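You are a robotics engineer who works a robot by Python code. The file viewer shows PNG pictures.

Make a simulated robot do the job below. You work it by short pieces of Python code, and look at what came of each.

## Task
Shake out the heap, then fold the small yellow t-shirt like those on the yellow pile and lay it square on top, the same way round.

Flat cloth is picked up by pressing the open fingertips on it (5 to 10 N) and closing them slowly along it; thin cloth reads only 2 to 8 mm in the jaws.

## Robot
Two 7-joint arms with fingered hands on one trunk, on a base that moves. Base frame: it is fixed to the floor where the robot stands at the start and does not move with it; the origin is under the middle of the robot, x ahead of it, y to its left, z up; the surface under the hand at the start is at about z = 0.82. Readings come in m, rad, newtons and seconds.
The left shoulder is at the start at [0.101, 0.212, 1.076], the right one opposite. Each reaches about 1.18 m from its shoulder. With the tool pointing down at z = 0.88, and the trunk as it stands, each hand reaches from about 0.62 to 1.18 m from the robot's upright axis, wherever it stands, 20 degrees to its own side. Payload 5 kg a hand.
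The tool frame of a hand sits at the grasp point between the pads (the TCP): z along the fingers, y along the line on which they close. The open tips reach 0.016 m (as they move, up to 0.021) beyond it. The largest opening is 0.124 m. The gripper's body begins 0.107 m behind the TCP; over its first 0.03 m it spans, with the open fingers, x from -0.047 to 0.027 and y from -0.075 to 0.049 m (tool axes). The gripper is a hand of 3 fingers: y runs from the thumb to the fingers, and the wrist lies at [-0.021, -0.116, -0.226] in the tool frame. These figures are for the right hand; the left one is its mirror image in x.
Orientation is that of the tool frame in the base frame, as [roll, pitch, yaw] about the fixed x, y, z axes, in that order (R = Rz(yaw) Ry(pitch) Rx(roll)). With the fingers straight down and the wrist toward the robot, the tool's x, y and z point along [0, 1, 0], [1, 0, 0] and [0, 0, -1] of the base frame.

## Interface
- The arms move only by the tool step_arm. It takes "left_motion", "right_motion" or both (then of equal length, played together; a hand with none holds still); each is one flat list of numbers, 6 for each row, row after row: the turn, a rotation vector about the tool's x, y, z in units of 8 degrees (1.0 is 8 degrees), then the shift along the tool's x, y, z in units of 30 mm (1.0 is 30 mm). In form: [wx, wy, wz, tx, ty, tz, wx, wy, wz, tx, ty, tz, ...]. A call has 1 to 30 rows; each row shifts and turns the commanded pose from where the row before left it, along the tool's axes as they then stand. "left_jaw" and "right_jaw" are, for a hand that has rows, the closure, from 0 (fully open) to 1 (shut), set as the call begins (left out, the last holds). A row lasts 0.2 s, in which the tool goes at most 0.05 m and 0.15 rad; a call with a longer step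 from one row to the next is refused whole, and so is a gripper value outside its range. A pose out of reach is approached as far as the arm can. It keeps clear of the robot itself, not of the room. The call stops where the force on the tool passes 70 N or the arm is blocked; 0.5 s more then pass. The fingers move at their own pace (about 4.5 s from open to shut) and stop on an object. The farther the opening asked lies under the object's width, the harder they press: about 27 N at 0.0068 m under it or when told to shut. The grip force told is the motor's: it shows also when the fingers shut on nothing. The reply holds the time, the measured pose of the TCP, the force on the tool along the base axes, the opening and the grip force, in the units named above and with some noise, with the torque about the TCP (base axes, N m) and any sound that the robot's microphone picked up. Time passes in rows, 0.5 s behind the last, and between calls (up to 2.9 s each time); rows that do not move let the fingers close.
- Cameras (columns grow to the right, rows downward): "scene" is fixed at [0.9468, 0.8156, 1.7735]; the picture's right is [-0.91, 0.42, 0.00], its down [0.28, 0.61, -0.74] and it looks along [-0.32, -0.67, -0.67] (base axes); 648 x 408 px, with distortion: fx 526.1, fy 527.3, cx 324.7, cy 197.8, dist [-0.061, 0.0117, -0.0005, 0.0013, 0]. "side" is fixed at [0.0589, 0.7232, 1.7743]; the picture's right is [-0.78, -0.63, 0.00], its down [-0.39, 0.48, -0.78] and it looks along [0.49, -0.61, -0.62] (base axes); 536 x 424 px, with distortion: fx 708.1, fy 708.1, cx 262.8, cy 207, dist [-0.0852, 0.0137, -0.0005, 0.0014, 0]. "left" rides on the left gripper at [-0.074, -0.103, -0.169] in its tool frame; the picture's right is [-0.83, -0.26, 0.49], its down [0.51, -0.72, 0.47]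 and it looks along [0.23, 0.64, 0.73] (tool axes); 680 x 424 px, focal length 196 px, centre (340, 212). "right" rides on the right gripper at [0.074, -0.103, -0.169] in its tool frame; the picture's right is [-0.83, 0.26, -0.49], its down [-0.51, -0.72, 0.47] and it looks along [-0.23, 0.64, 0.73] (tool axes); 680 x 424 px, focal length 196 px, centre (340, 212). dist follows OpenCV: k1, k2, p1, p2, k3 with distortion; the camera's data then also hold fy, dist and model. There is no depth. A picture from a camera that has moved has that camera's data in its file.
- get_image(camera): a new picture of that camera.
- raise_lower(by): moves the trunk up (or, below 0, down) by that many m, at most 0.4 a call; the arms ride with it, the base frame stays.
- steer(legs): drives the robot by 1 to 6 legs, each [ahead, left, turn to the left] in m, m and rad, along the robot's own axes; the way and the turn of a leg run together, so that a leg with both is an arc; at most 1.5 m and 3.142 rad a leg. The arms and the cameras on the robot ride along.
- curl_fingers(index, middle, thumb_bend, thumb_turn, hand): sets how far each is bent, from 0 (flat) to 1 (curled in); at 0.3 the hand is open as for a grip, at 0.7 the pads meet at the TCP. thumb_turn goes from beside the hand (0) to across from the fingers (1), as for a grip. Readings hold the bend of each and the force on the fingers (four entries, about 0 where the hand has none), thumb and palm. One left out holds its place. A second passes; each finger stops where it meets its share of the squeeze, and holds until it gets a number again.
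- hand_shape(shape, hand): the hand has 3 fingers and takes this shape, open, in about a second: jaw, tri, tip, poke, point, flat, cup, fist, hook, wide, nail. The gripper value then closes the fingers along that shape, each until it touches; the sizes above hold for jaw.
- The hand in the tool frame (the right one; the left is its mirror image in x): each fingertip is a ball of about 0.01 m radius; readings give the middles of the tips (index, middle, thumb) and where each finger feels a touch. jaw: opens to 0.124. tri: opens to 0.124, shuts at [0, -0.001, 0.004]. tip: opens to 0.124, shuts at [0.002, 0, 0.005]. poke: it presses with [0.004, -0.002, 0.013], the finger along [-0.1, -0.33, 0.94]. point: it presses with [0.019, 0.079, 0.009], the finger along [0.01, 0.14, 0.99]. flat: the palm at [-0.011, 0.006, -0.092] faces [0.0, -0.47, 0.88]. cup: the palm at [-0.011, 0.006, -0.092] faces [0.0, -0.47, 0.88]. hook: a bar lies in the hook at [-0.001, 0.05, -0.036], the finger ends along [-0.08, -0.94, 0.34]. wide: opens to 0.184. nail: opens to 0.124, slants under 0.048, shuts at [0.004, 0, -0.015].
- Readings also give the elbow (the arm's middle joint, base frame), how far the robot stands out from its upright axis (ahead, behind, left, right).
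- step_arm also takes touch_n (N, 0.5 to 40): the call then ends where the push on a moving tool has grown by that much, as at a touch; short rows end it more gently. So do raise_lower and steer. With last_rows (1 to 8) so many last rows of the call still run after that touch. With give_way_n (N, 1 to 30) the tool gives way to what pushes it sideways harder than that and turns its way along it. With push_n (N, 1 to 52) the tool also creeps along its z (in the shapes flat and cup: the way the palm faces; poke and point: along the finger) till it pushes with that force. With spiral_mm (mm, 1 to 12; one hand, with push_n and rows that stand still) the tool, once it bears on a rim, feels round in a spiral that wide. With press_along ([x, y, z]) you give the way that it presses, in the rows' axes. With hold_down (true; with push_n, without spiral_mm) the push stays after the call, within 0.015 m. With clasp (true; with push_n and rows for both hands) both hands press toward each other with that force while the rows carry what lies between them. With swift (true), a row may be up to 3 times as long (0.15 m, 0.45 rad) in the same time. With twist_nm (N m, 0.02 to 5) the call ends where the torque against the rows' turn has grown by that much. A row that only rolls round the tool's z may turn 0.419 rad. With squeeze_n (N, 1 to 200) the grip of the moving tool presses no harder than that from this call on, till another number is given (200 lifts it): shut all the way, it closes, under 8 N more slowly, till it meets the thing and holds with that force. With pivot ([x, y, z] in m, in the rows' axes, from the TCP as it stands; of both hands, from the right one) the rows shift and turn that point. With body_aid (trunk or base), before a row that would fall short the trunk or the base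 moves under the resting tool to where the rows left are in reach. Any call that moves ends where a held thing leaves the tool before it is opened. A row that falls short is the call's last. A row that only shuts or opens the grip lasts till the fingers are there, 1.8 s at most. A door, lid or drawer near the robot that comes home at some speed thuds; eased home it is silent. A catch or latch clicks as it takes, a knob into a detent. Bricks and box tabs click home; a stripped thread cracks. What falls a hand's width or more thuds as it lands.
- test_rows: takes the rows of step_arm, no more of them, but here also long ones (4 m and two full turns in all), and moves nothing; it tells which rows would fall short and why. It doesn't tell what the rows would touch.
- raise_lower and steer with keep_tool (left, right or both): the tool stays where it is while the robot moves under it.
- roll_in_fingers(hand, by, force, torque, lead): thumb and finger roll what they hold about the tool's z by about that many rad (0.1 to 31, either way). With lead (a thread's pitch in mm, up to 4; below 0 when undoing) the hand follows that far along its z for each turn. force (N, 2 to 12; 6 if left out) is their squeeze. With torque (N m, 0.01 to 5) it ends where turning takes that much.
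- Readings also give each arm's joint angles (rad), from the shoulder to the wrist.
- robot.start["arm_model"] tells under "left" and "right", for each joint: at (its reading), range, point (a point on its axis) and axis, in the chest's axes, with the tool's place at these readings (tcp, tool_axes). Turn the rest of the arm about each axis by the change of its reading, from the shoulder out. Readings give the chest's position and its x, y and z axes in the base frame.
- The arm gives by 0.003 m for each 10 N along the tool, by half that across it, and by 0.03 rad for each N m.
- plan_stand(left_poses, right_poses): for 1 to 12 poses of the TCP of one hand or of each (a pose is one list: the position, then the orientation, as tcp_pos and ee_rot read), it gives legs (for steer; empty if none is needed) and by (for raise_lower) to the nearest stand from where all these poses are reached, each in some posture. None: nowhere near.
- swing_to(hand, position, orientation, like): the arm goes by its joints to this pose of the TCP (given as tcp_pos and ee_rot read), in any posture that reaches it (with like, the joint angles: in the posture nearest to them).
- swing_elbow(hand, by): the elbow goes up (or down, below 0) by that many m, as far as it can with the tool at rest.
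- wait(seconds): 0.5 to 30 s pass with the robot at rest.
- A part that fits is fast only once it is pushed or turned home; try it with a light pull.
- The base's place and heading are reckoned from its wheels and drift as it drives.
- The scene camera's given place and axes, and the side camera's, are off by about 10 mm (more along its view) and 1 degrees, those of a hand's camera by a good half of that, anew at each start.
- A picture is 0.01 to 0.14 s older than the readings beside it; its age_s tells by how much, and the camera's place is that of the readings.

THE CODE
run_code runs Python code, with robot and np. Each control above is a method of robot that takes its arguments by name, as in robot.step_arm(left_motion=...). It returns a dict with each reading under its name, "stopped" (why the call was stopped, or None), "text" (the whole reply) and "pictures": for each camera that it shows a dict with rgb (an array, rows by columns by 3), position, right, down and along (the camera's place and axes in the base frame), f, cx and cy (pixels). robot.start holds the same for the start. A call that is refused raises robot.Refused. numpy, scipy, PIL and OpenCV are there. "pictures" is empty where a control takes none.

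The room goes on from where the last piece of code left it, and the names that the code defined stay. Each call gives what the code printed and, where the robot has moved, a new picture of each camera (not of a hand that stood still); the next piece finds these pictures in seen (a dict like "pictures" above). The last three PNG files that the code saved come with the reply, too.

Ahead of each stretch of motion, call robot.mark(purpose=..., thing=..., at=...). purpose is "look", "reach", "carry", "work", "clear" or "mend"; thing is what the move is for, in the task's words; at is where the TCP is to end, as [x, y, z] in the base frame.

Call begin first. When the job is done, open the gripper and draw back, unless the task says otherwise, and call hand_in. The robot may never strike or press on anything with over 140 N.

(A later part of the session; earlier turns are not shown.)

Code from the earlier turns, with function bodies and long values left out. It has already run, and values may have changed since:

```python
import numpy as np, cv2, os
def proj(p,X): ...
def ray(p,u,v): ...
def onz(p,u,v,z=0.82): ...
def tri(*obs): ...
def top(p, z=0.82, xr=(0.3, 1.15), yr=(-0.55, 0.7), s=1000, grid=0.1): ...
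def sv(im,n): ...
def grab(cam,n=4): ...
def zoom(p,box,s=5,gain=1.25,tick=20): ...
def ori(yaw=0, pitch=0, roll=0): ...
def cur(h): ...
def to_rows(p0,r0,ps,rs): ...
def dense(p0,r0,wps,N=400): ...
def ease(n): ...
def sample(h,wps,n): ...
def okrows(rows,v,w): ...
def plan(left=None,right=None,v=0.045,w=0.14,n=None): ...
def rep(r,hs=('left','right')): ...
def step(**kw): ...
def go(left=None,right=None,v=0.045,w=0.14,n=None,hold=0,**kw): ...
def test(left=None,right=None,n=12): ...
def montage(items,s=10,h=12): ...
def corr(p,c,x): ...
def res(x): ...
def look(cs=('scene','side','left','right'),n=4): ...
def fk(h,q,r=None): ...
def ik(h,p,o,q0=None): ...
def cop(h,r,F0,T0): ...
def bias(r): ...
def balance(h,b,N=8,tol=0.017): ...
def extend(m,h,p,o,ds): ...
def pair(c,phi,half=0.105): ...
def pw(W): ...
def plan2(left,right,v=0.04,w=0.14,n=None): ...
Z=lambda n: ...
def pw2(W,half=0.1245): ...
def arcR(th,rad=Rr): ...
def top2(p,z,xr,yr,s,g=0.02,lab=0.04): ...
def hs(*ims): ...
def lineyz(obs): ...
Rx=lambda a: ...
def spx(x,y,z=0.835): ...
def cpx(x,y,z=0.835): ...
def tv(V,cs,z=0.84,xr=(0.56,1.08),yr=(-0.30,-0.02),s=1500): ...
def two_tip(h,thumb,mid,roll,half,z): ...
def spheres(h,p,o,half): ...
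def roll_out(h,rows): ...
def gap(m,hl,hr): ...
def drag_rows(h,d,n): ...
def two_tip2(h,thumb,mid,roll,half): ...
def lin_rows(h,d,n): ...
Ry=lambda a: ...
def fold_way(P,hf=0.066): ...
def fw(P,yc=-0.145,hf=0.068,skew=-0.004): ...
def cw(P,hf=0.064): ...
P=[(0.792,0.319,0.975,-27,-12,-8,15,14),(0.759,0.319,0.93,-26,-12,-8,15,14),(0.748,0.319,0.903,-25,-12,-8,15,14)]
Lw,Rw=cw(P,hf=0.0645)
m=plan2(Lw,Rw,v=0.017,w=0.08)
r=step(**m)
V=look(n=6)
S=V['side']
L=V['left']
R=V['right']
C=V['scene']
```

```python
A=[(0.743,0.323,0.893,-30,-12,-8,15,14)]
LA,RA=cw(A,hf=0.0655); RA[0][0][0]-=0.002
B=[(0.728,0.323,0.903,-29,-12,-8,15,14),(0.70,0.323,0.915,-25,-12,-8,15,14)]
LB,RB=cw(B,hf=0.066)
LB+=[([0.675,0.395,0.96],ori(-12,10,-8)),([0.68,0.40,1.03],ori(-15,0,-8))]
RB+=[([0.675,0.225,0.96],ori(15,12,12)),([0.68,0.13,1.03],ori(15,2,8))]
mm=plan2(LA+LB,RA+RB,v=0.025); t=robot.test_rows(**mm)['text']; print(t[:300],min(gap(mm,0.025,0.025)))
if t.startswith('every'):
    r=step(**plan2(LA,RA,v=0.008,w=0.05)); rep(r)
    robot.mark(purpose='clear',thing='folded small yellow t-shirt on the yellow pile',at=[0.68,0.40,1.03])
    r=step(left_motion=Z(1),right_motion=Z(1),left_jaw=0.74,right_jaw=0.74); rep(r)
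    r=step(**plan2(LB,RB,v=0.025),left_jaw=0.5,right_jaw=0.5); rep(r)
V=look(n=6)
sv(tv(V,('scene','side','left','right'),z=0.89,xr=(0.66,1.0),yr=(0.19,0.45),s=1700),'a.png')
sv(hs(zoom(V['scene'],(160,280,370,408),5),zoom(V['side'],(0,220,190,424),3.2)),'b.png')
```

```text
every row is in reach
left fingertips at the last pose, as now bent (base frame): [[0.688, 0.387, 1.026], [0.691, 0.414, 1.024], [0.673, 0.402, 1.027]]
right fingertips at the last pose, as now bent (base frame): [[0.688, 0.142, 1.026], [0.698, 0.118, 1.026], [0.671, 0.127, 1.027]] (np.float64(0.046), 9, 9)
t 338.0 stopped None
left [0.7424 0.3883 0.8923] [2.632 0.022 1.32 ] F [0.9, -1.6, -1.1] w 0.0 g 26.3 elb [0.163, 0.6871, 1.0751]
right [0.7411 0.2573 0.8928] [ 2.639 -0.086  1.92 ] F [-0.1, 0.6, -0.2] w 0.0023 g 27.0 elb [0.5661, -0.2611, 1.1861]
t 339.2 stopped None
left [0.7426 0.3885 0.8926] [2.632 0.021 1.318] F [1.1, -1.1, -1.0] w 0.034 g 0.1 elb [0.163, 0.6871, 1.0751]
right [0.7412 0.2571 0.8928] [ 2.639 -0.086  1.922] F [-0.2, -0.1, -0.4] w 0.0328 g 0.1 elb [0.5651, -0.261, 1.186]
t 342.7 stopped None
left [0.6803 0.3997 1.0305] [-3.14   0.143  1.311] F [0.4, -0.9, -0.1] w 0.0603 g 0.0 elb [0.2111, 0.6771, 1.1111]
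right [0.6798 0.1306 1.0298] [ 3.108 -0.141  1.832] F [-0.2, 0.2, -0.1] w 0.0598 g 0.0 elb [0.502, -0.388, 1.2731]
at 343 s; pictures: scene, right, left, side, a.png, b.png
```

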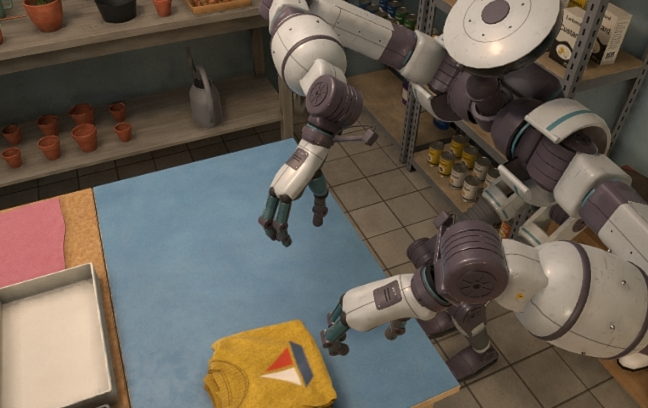

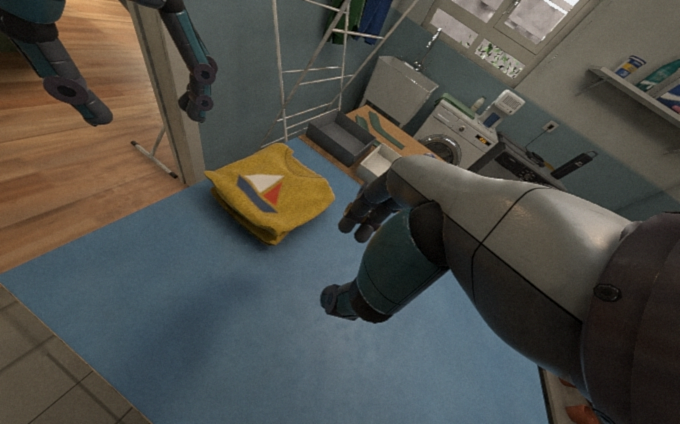

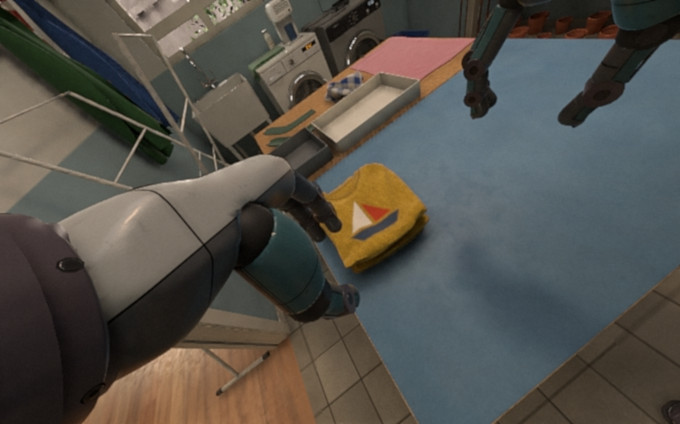

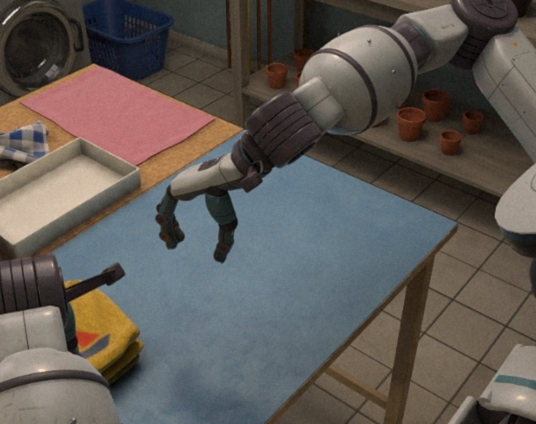

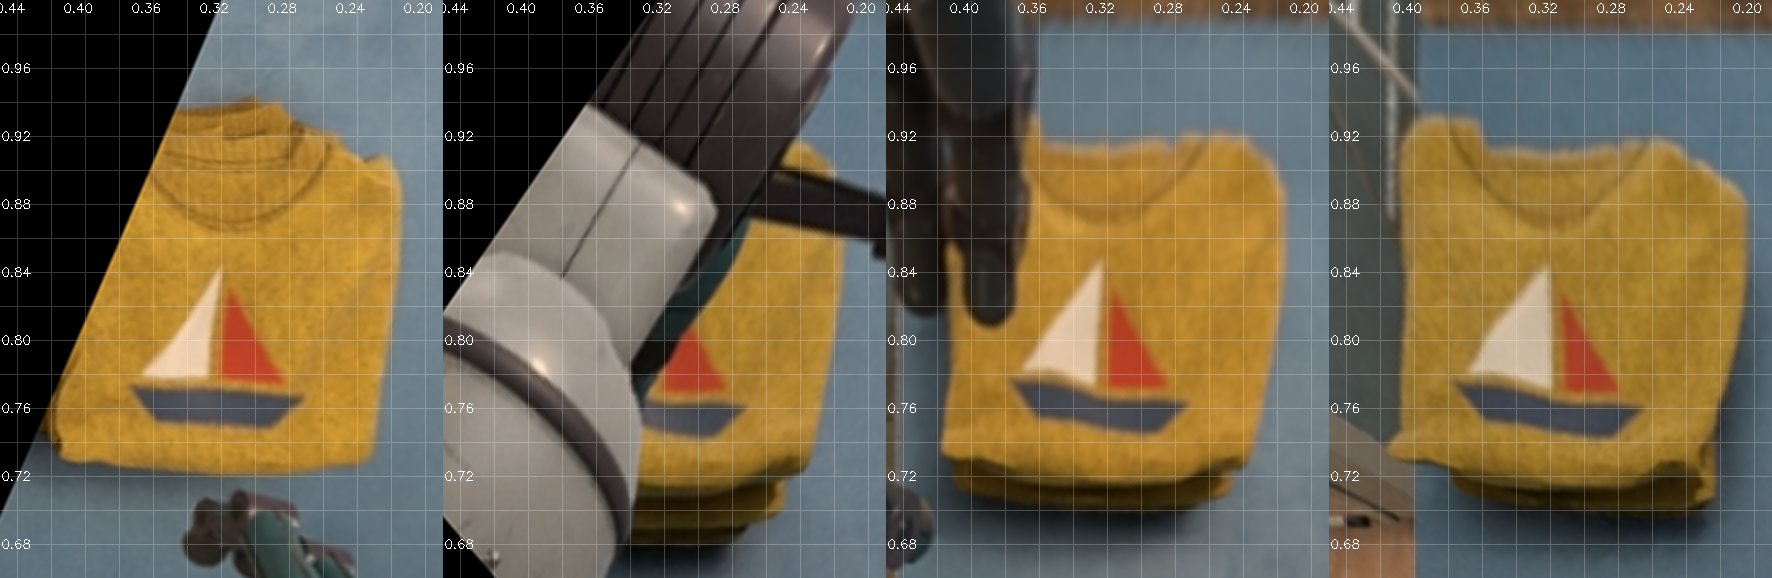

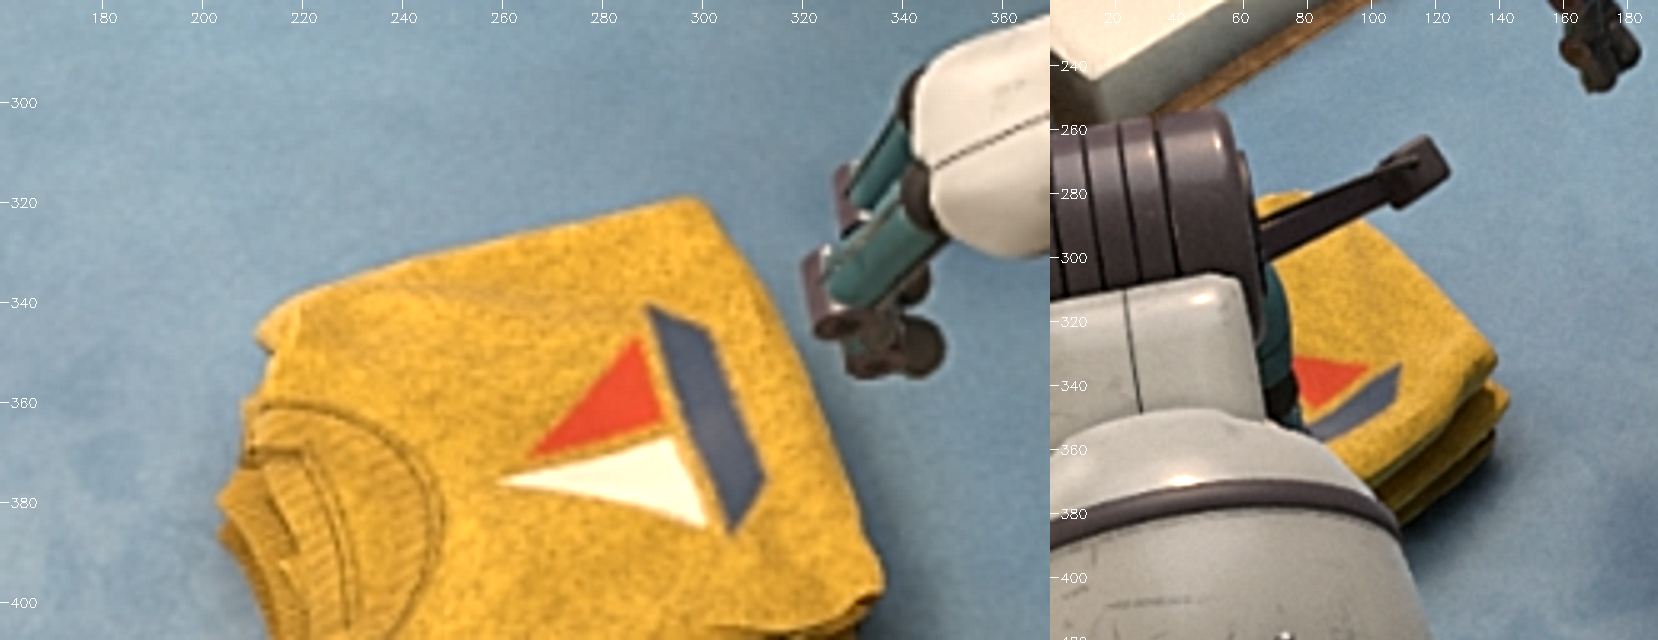

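```python
V=look(n=10)
S=V['side'];L=V['left'];R=V['right'];C=V['scene']
sv(hs(zoom(R,(190,125,350,260),5.5,gain=1.5),zoom(L,(305,150,445,285),5.5,gain=1.5)),'a.png')
def blob(p,lo,hi,z):
    xr=(0.70,0.90);yr=(0.24,0.40);s=4000
    im=top(p,z,xr,yr,s,0).astype(float); k=(im[...,2]/(im[...,0]+1)>0.85)&(im.sum(2)<hi)&(im.sum(2)>lo)
    n,lab,st,ce=cv2.connectedComponentsWithStats(k.astype(np.uint8)); 
    i=1+np.argmax([st[j,4]*(500<ce[j,1]<620) for j in range(1,n)]); v,u=np.nonzero(lab==i)
    P=np.stack([xr[1]-v/s,yr[1]-u/s],1); w,e=np.linalg.eigh(np.cov(P.T)); d=e[:,1]*np.sign(e[1,1])
    return P.mean(0),np.degrees(np.arctan2(-d[0],d[1]))
obs=[]
for c in ('scene','left','right'):
    m_,a_=blob(V[c],30,330,0.89); print(c,np.round(m_,4),round(a_,1)); obs.append((V[c],*proj(V[c],[*m_,0.89])))
print('hull centre',tri(*obs))
print('corner R',tri((C,299,320),(S,138,331),(R,274,232)))
```

```text
scene [0.7611 0.3238] -3.1
left [0.7598 0.3264] -9.4
right [0.7579 0.3223] -9.5
hull centre (array([0.76051876, 0.32432965, 0.88789148]), [array([0.4, 0.7]), array([ 0.9, -0.4]), array([ 0.2, -0.6])])
corner R (array([0.72747633, 0.23848692, 0.89062393]), [array([2. , 0.5]), array([-0.5,  0. ]), array([ 2.4, -0.1])])
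at 343 s; pictures: a.png
```

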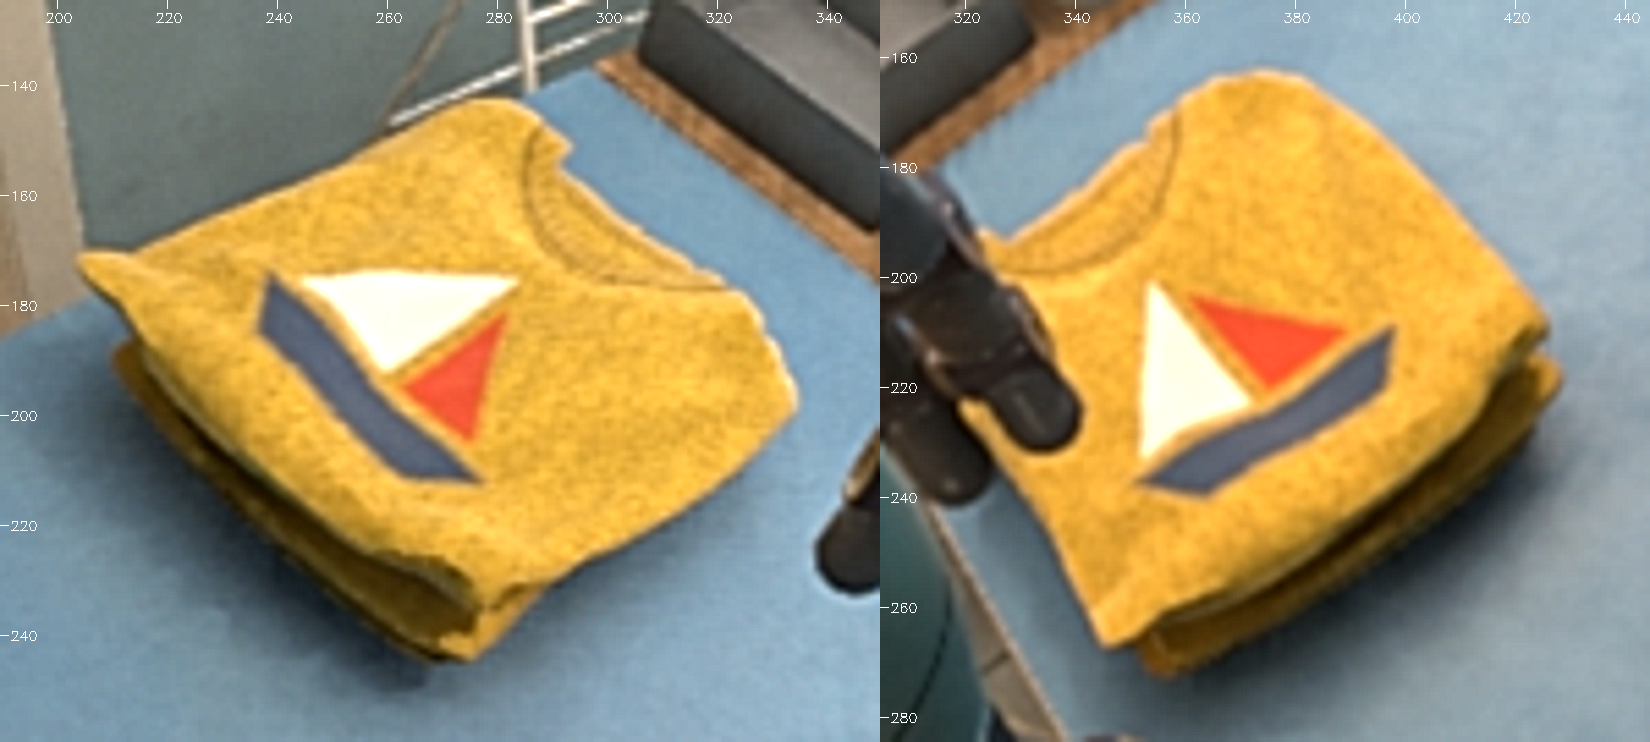

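Request:
hand_in()

```text
Handed in.
```

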